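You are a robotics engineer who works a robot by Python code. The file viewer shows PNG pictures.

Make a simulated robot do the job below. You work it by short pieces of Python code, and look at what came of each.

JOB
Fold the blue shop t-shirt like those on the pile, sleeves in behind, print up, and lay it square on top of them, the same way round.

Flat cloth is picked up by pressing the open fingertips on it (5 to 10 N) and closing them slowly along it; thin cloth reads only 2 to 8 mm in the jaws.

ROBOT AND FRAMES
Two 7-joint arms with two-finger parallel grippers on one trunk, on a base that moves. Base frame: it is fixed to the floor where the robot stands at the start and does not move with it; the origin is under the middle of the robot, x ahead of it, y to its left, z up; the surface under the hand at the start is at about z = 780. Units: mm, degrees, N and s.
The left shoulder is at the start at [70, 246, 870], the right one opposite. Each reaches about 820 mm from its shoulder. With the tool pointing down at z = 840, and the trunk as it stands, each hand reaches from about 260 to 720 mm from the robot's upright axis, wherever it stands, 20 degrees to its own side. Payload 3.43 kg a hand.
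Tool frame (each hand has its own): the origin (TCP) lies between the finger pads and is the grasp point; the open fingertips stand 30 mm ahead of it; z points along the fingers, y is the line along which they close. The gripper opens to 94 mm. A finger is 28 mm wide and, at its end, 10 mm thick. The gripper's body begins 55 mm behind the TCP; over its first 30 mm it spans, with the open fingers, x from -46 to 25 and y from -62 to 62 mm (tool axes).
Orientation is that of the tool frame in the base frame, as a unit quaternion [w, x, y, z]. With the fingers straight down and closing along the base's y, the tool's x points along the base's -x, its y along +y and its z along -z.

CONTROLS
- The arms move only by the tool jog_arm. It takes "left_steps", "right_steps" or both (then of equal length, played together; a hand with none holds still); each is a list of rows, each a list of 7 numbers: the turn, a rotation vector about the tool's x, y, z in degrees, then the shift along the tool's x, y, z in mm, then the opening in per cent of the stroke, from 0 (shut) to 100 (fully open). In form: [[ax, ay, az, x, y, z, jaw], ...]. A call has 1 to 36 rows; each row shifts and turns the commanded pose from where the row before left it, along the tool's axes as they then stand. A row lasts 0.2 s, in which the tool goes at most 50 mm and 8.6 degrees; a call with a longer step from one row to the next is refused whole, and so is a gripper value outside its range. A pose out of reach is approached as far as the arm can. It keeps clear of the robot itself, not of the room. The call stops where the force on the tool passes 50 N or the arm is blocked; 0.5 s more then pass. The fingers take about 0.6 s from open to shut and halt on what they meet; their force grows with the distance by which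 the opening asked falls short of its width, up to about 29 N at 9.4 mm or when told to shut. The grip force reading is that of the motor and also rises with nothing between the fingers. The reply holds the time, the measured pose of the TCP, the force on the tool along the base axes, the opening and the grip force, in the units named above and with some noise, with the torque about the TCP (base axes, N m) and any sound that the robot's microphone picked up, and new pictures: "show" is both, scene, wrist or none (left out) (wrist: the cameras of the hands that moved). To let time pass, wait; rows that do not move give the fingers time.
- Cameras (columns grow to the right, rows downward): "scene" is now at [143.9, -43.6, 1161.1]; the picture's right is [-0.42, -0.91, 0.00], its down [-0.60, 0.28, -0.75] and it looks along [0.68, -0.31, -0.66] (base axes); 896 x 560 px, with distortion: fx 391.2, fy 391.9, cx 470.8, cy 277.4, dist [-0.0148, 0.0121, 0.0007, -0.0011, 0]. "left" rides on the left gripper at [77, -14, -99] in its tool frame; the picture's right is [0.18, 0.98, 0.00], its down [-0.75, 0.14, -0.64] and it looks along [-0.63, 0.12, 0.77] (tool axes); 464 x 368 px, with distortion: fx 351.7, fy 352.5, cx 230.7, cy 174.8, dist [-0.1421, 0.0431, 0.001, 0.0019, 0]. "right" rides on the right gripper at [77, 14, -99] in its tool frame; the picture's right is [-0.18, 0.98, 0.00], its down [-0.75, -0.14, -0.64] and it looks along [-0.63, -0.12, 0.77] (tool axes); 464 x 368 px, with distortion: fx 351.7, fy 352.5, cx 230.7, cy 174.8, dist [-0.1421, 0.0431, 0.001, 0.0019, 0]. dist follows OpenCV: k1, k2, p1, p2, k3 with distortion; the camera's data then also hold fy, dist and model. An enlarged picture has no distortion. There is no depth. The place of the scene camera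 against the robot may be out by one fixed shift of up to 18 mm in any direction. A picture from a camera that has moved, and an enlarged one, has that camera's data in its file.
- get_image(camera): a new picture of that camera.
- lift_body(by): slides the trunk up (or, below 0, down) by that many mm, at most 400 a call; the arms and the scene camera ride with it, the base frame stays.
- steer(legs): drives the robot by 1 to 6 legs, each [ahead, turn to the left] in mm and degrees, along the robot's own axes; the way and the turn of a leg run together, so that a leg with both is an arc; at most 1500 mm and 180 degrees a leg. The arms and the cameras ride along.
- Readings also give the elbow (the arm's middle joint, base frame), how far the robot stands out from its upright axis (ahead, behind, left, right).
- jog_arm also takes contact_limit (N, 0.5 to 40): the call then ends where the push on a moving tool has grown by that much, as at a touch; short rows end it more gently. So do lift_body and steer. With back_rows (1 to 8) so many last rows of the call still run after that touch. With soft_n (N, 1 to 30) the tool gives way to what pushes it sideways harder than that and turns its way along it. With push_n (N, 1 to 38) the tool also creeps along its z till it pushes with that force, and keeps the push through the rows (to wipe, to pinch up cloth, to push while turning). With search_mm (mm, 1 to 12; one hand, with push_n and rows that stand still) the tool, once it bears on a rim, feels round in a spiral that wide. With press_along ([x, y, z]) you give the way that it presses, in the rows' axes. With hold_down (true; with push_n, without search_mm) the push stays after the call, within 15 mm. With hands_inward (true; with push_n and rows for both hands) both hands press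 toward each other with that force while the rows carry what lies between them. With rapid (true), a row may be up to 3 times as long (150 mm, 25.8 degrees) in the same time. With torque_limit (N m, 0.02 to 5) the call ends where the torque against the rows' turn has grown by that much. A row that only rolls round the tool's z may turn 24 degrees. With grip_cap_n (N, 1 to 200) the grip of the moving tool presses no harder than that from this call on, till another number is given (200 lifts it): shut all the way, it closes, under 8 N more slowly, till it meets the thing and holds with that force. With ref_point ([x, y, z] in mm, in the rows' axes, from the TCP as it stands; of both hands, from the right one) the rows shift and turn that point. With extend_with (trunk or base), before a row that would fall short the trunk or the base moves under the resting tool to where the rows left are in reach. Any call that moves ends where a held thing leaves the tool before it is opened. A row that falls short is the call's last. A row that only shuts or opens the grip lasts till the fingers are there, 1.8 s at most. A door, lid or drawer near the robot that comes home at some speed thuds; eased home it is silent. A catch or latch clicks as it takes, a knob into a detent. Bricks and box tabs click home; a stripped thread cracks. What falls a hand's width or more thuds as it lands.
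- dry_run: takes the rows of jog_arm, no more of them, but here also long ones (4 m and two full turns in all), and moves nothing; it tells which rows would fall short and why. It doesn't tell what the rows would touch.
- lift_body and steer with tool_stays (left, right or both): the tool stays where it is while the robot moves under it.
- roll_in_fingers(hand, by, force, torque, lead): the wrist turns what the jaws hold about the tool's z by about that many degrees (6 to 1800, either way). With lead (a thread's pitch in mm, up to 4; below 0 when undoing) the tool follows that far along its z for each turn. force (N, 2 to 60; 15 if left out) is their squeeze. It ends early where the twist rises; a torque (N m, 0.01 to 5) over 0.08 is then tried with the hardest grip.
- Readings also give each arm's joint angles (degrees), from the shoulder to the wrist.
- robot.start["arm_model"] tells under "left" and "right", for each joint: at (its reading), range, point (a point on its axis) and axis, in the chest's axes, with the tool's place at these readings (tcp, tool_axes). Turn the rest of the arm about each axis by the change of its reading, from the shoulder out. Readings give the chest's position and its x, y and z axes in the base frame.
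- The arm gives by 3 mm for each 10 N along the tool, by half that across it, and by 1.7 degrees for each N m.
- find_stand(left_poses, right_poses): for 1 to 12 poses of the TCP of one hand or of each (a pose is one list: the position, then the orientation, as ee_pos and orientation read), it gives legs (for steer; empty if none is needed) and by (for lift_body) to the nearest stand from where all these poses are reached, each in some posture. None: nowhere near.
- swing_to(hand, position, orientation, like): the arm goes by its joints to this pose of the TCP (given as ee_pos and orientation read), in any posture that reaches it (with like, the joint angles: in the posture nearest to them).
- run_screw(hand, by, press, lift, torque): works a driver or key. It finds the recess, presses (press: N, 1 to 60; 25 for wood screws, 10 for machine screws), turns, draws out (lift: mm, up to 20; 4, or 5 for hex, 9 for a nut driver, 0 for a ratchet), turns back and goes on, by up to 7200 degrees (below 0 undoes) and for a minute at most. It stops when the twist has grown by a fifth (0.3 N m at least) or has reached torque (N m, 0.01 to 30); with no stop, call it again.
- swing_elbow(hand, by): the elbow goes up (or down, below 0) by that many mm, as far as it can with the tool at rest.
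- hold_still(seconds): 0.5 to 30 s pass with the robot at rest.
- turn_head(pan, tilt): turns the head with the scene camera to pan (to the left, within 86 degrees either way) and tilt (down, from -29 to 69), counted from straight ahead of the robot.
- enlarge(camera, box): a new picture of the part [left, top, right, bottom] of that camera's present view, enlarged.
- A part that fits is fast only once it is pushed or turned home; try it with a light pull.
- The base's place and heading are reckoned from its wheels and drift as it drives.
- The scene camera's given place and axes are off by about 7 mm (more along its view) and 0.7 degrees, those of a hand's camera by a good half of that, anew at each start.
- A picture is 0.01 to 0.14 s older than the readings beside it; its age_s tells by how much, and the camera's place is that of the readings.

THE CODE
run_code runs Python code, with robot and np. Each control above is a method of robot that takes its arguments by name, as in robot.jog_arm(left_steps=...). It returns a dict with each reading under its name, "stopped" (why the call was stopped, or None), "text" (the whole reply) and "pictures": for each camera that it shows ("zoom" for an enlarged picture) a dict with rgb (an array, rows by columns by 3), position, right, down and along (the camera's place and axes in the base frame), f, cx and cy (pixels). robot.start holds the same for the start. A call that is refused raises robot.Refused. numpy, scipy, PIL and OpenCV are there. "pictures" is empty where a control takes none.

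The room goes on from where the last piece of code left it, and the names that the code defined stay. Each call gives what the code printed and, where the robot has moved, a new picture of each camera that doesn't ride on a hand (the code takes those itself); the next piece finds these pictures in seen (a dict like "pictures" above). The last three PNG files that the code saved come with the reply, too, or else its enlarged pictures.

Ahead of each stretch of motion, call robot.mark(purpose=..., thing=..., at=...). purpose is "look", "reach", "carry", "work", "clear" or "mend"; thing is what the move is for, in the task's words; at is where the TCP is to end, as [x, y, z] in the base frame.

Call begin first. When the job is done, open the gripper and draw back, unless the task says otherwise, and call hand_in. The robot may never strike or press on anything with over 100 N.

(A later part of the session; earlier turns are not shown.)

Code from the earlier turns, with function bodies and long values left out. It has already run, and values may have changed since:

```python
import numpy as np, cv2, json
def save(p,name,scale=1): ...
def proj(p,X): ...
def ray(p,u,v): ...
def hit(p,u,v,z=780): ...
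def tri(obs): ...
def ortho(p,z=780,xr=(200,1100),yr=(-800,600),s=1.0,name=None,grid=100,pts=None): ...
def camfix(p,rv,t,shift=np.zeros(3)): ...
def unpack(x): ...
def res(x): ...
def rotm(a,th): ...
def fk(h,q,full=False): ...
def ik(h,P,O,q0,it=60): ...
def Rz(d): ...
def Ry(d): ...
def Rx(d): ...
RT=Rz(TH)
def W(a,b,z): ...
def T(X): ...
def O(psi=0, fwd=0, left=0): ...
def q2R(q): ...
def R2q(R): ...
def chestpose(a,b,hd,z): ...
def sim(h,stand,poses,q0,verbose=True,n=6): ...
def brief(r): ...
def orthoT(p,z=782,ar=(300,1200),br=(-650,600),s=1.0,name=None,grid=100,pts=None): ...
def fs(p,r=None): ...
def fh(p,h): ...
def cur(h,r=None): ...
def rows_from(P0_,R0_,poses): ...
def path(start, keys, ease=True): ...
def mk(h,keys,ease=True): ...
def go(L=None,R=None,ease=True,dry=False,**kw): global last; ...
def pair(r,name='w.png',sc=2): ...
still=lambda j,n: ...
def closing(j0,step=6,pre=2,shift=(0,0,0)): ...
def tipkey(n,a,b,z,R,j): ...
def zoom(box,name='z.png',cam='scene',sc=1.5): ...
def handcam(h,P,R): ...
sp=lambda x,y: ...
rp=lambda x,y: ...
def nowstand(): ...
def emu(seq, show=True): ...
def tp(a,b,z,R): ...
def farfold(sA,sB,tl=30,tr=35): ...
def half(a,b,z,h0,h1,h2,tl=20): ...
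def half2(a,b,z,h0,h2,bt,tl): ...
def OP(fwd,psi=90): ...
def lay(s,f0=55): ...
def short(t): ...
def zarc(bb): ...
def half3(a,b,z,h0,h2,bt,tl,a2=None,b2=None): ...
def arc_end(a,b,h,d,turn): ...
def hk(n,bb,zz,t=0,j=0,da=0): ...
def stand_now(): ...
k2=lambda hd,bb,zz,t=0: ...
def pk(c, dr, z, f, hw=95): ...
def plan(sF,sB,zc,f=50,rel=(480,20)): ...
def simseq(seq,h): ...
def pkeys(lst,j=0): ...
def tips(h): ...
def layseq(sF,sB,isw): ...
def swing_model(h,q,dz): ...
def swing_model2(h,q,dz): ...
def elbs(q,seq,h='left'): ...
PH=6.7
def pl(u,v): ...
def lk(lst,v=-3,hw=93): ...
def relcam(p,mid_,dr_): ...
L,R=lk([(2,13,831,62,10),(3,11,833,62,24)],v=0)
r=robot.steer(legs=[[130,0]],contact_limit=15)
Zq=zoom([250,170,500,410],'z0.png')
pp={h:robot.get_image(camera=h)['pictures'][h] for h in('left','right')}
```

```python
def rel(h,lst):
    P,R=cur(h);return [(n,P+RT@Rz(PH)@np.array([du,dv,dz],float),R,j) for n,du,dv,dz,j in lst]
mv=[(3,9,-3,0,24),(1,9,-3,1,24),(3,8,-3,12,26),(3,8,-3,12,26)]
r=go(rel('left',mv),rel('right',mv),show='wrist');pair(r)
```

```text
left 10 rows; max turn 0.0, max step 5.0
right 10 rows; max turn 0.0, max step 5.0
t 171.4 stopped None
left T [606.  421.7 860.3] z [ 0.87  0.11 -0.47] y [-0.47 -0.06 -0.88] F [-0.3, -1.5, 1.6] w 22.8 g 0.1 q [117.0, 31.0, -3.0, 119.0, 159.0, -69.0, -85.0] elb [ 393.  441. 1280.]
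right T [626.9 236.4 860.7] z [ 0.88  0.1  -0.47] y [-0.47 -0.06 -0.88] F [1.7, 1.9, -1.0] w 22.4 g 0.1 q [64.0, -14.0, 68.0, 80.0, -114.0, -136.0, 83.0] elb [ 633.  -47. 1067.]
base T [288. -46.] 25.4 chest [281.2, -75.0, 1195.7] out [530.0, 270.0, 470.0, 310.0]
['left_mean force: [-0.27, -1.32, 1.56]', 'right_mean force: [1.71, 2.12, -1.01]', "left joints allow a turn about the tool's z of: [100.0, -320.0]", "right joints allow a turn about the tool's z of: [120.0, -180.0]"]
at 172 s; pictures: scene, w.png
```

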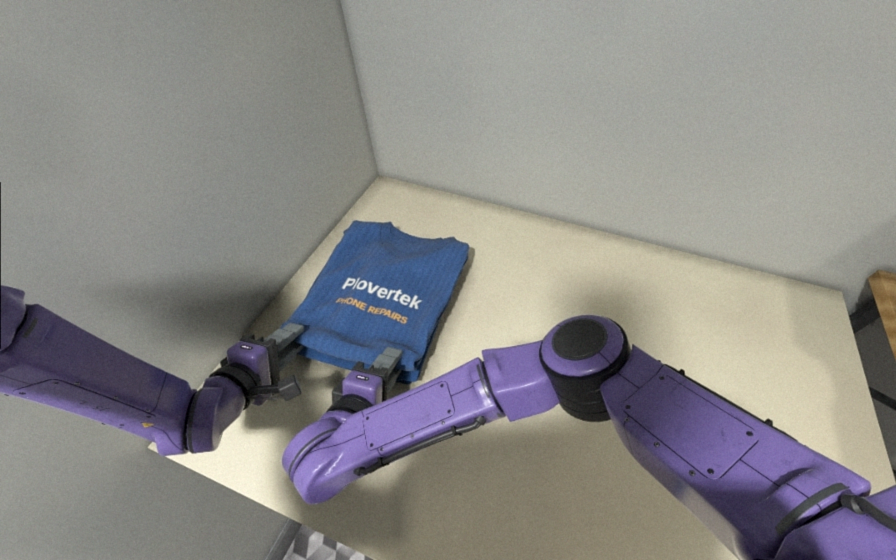

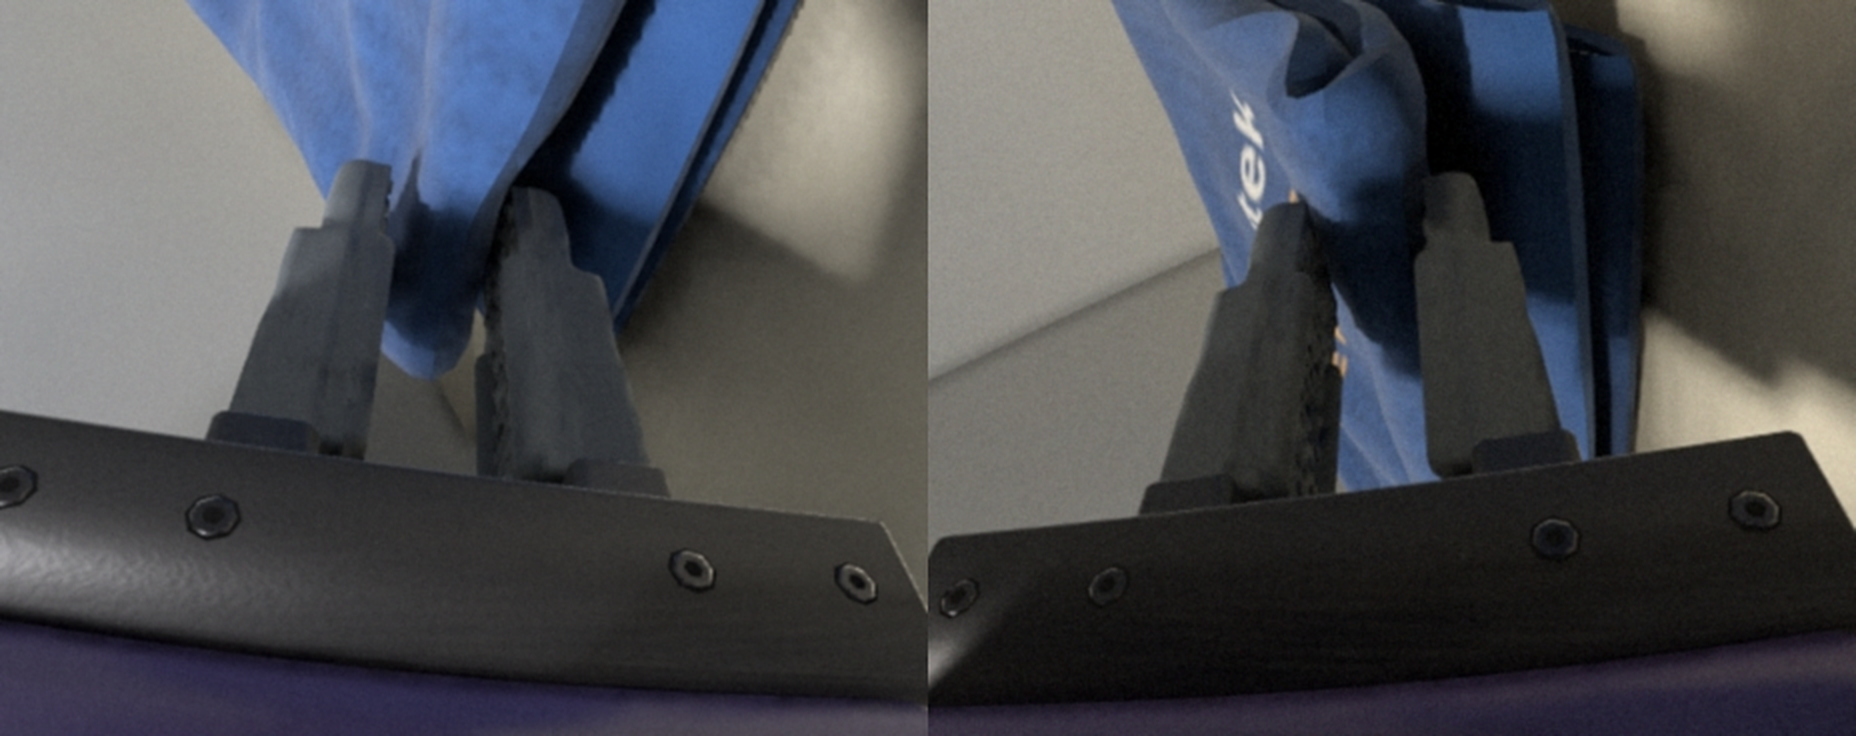

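```python
robot.mark(purpose='clear',thing='folded blue t-shirt on the pile',at=W(480,270,900).round(0).tolist())
mv=[(2,-3,0,4,33),(5,-34,0,6,36)]
L,R=rel('left',mv),rel('right',mv)
if 'every row' in go(L,R,dry=True)['text']:
    r=go(L,R,show='wrist');pair(r);Zq=zoom([250,170,500,410],'z0.png')
```

```text
left 7 rows; max turn 0.0, max step 9.0
right 7 rows; max turn 0.0, max step 9.0
every row is in reach
left 7 rows; max turn 0.0, max step 9.0
right 7 rows; max turn 0.0, max step 9.0
t 173.5 stopped None
left T [572.7 417.2 866.8] z [ 0.87  0.11 -0.47] y [-0.47 -0.06 -0.88] F [-0.4, -1.6, 1.6] w 33.8 g 0.0 q [119.0, 34.0, -7.0, 124.0, 157.0, -72.0, -85.0] elb [ 375.  449. 1287.]
right T [592.8 232.5 866.6] z [ 0.88  0.1  -0.47] y [-0.47 -0.06 -0.88] F [2.3, 2.1, -0.5] w 33.4 g 0.2 q [60.0, -16.0, 69.0, 81.0, -110.0, -145.0, 89.0] elb [ 618.  -45. 1053.]
base T [288. -46.] 25.4 chest [281.3, -75.1, 1196.4] out [500.0, 270.0, 480.0, 310.0]
["left joints allow a turn about the tool's z of: [100.0, -320.0]", "right joints allow a turn about the tool's z of: [100.0, -150.0]"]
at 174 s; pictures: scene, w.png, z0.png
```

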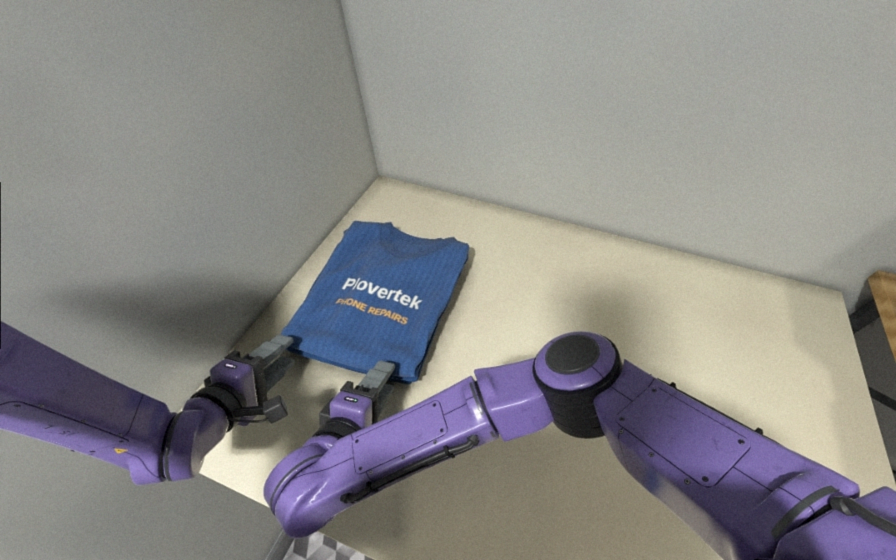

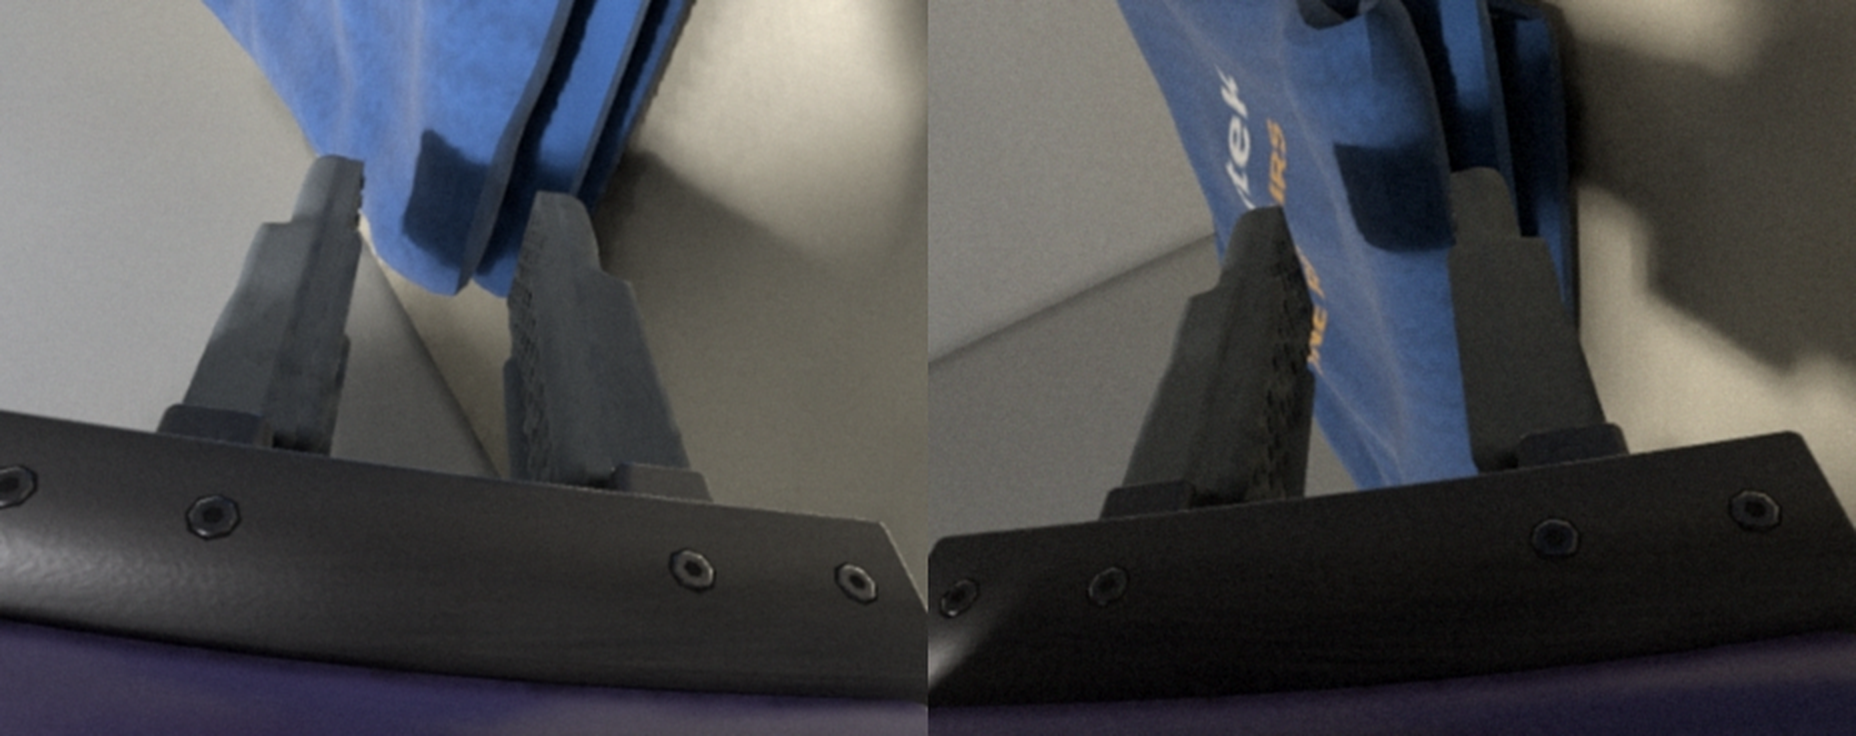

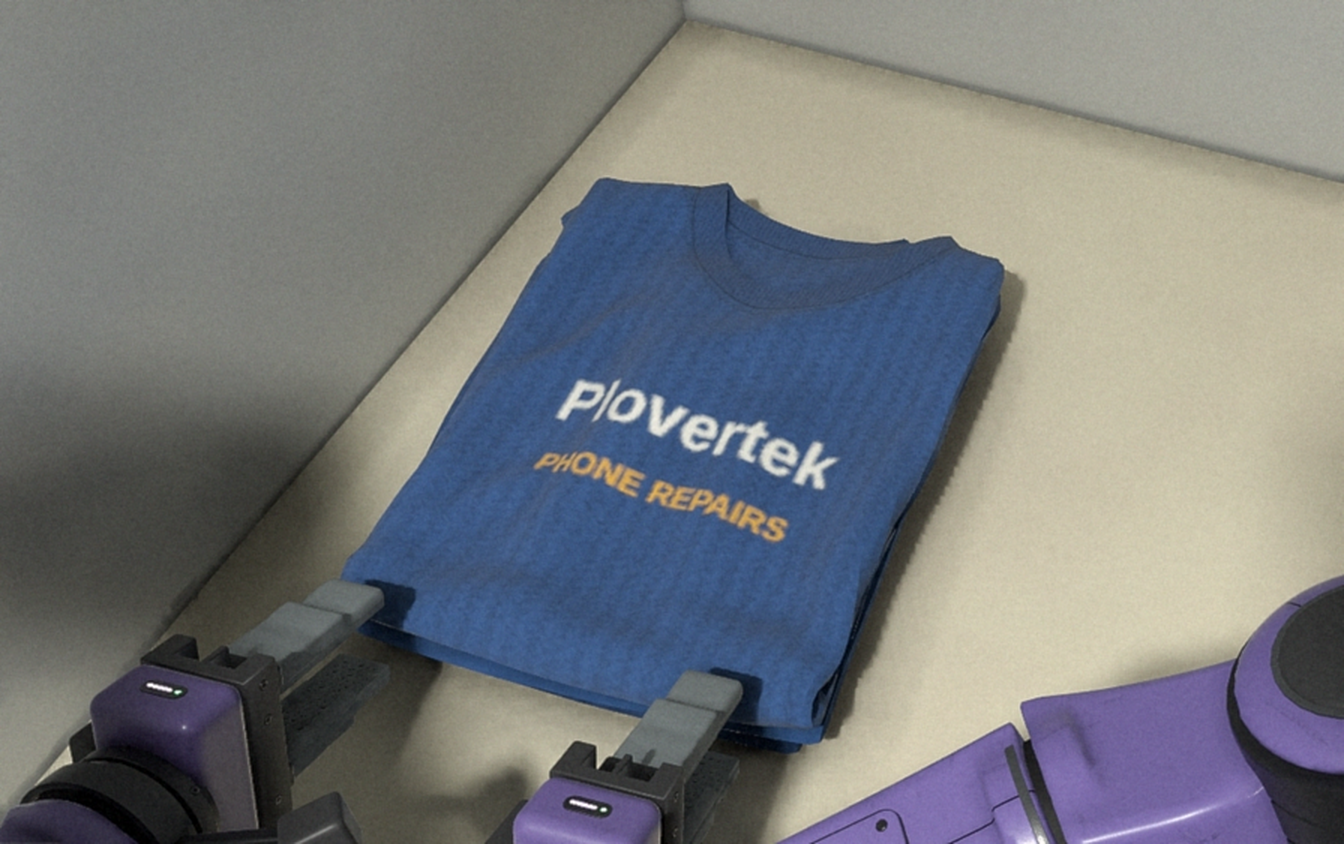

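```python
r=robot.steer(legs=[[-100,0]]);last=r
mv=[(4,0,0,45,100)]
L,R=rel('left',mv),rel('right',mv)
if 'every row' in go(L,R,dry=True)['text']: r=go(L,R)
Zq=zoom([260,150,480,350],'z0.png')
orthoT(fs(Zq),z=828,name='o.png',ar=(570,1030),br=(140,570),s=2,grid=50,pts=[pl(0,-138),pl(0,138),pl(326,-138),pl(326,138)]);
pp={h:robot.get_image(camera=h)['pictures'][h] for h in('left','right')};pair({'pictures':pp})
```

```text
left 4 rows; max turn 0.0, max step 11.2
right 4 rows; max turn 0.0, max step 11.3
every row is in reach
left 4 rows; max turn 0.0, max step 11.2
right 4 rows; max turn 0.0, max step 11.3
t 176.7 stopped None
left T [479.8 374.1 911. ] z [ 0.87  0.11 -0.47] y [-0.47 -0.06 -0.88] F [-0.6, -2.1, 1.1] w 93.9 g 0.1 q [130.0, 32.0, -12.0, 131.0, 156.0, -69.0, -84.0] elb [ 269.  390. 1332.]
right T [501.1 189.7 911.3] z [ 0.87  0.1  -0.48] y [-0.47 -0.06 -0.88] F [1.3, 2.5, -0.7] w 93.9 g 0.2 q [61.0, -14.0, 76.0, 87.0, -104.0, -158.0, 93.0] elb [ 535.  -94. 1055.]
base T [196. -91.] 25.3 chest [185.4, -109.2, 1196.2] out [510.0, 270.0, 470.0, 310.0]
["left joints allow a turn about the tool's z of: [100.0, -330.0]", "right joints allow a turn about the tool's z of: [100.0, -270.0]"]
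at 177 s; pictures: scene, z0.png, o.png, w.png
```

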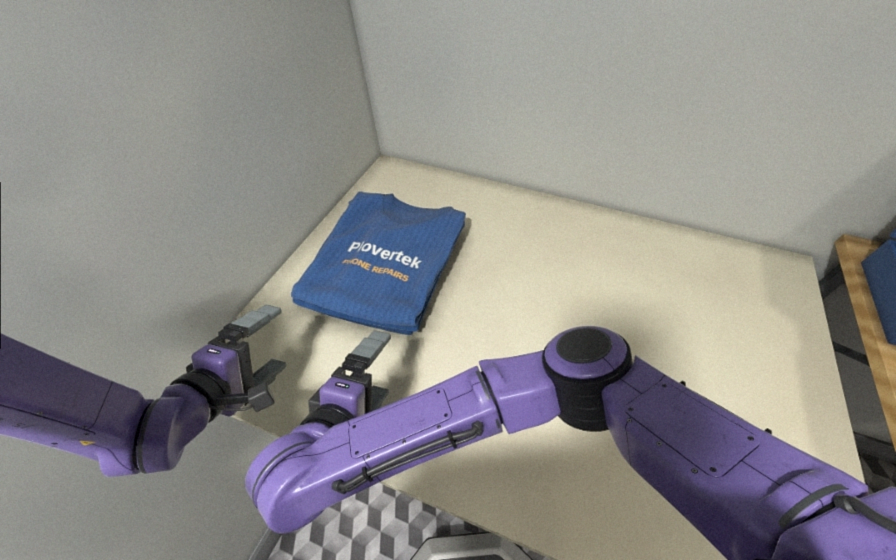

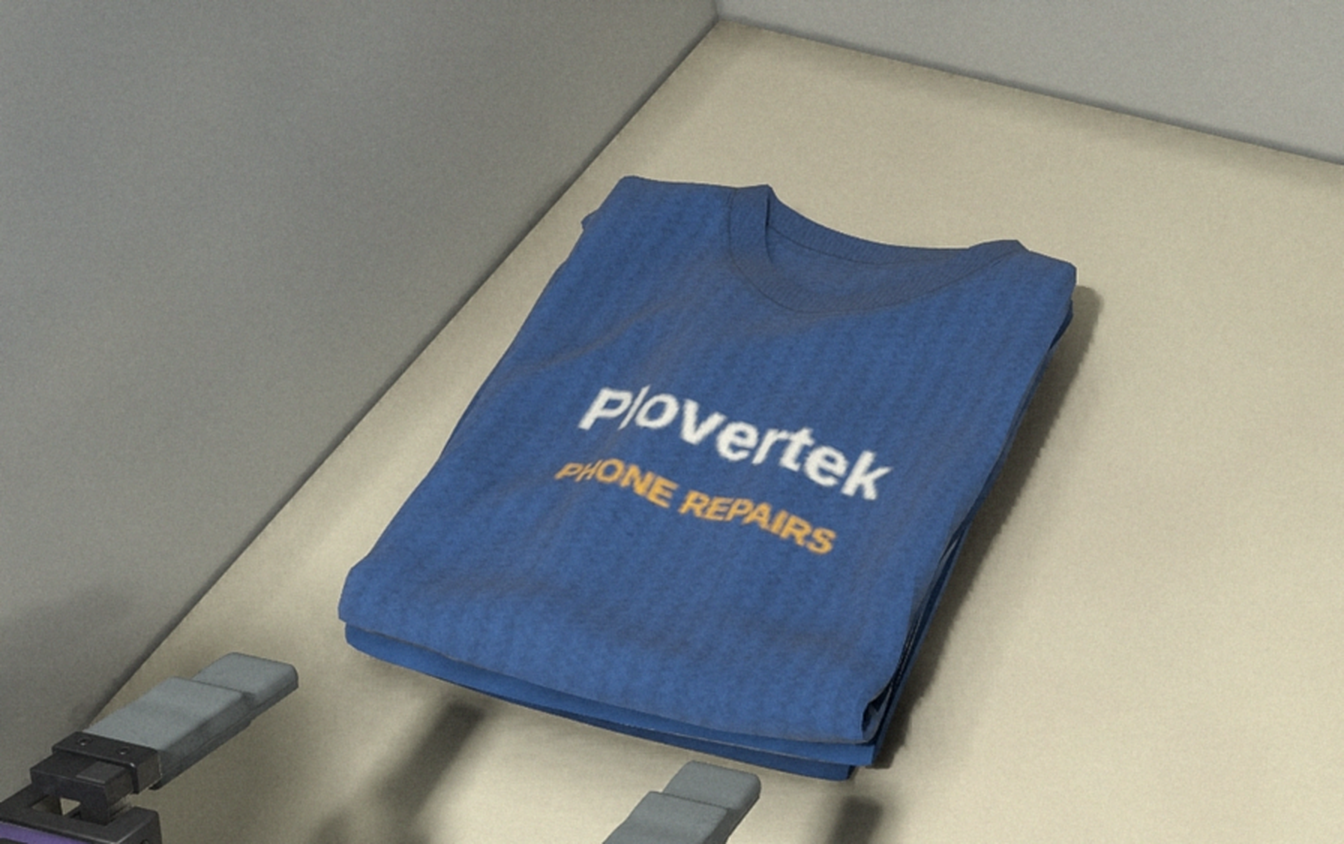

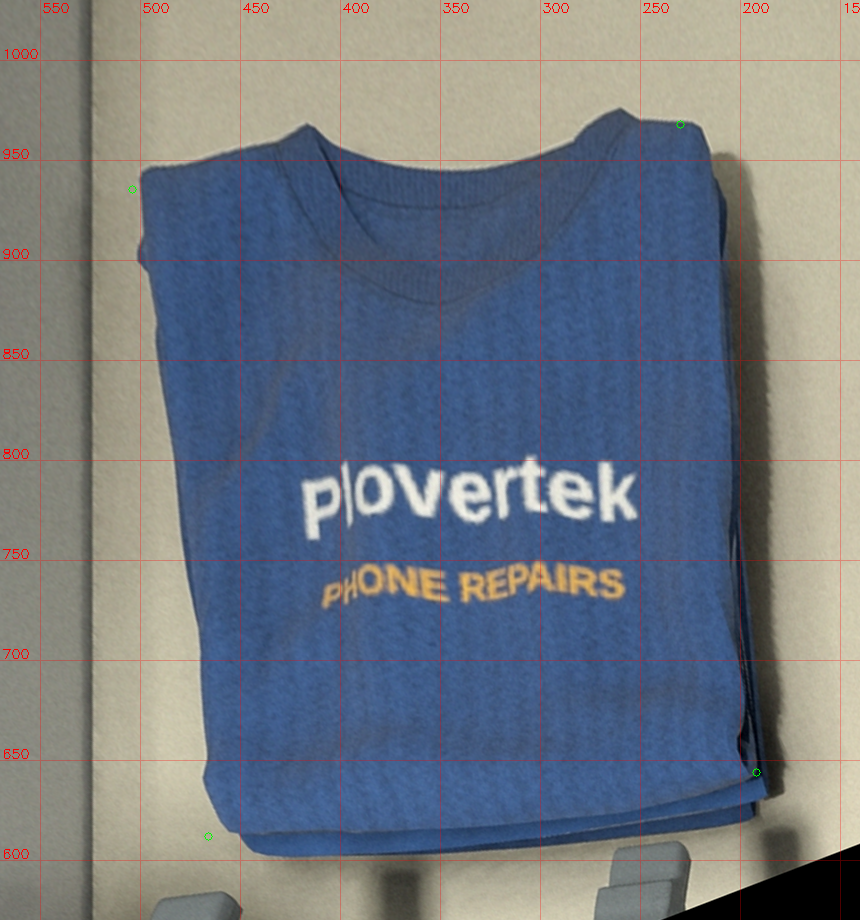

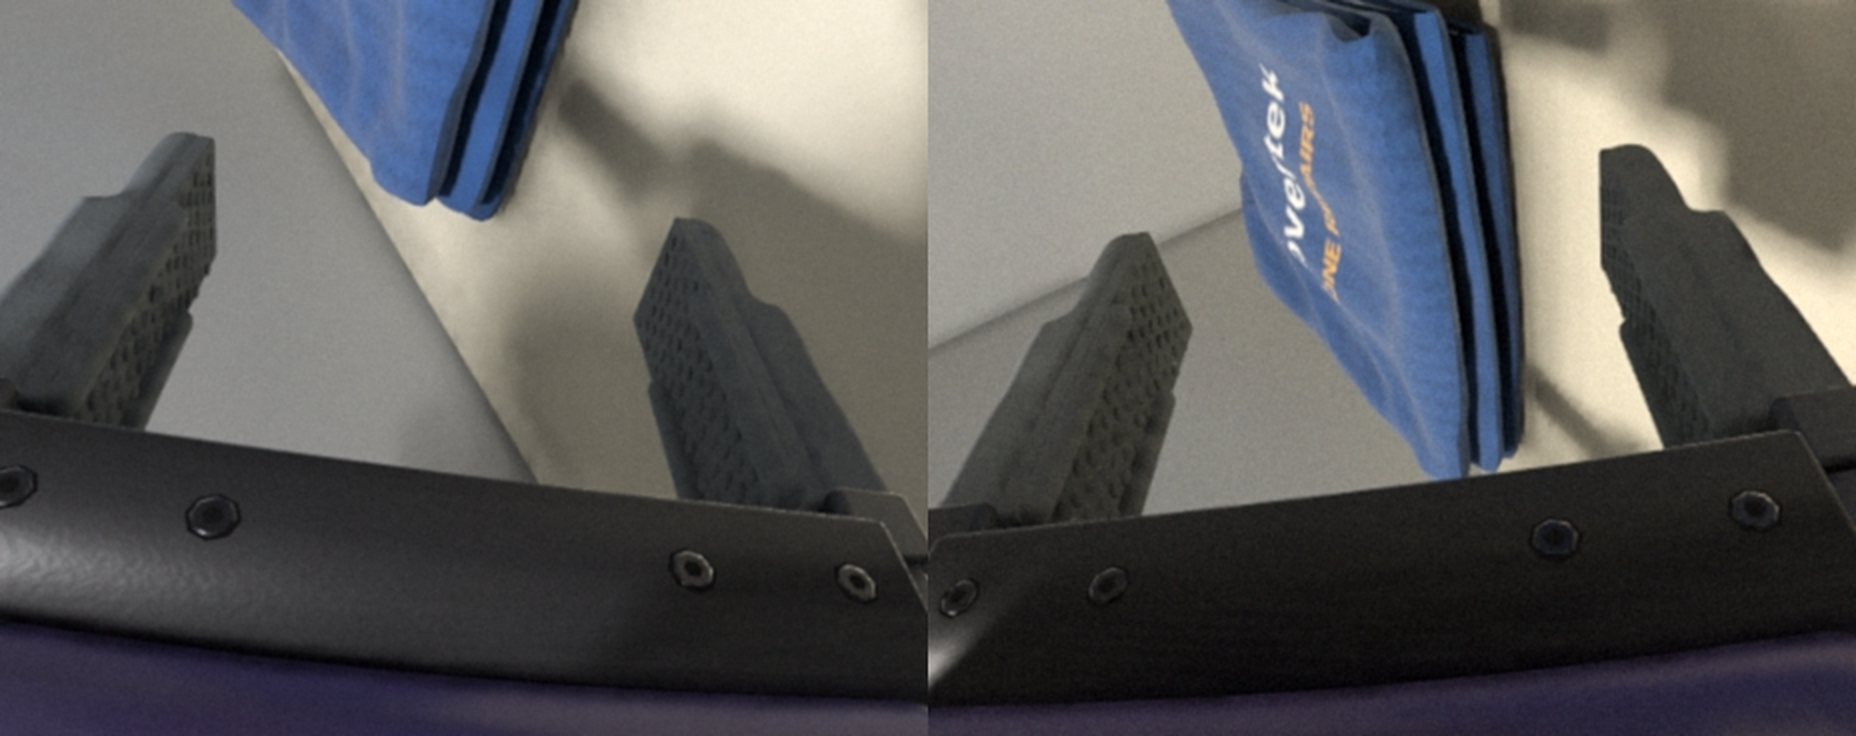

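Request:
hand_in()

```text
Handed in.
```

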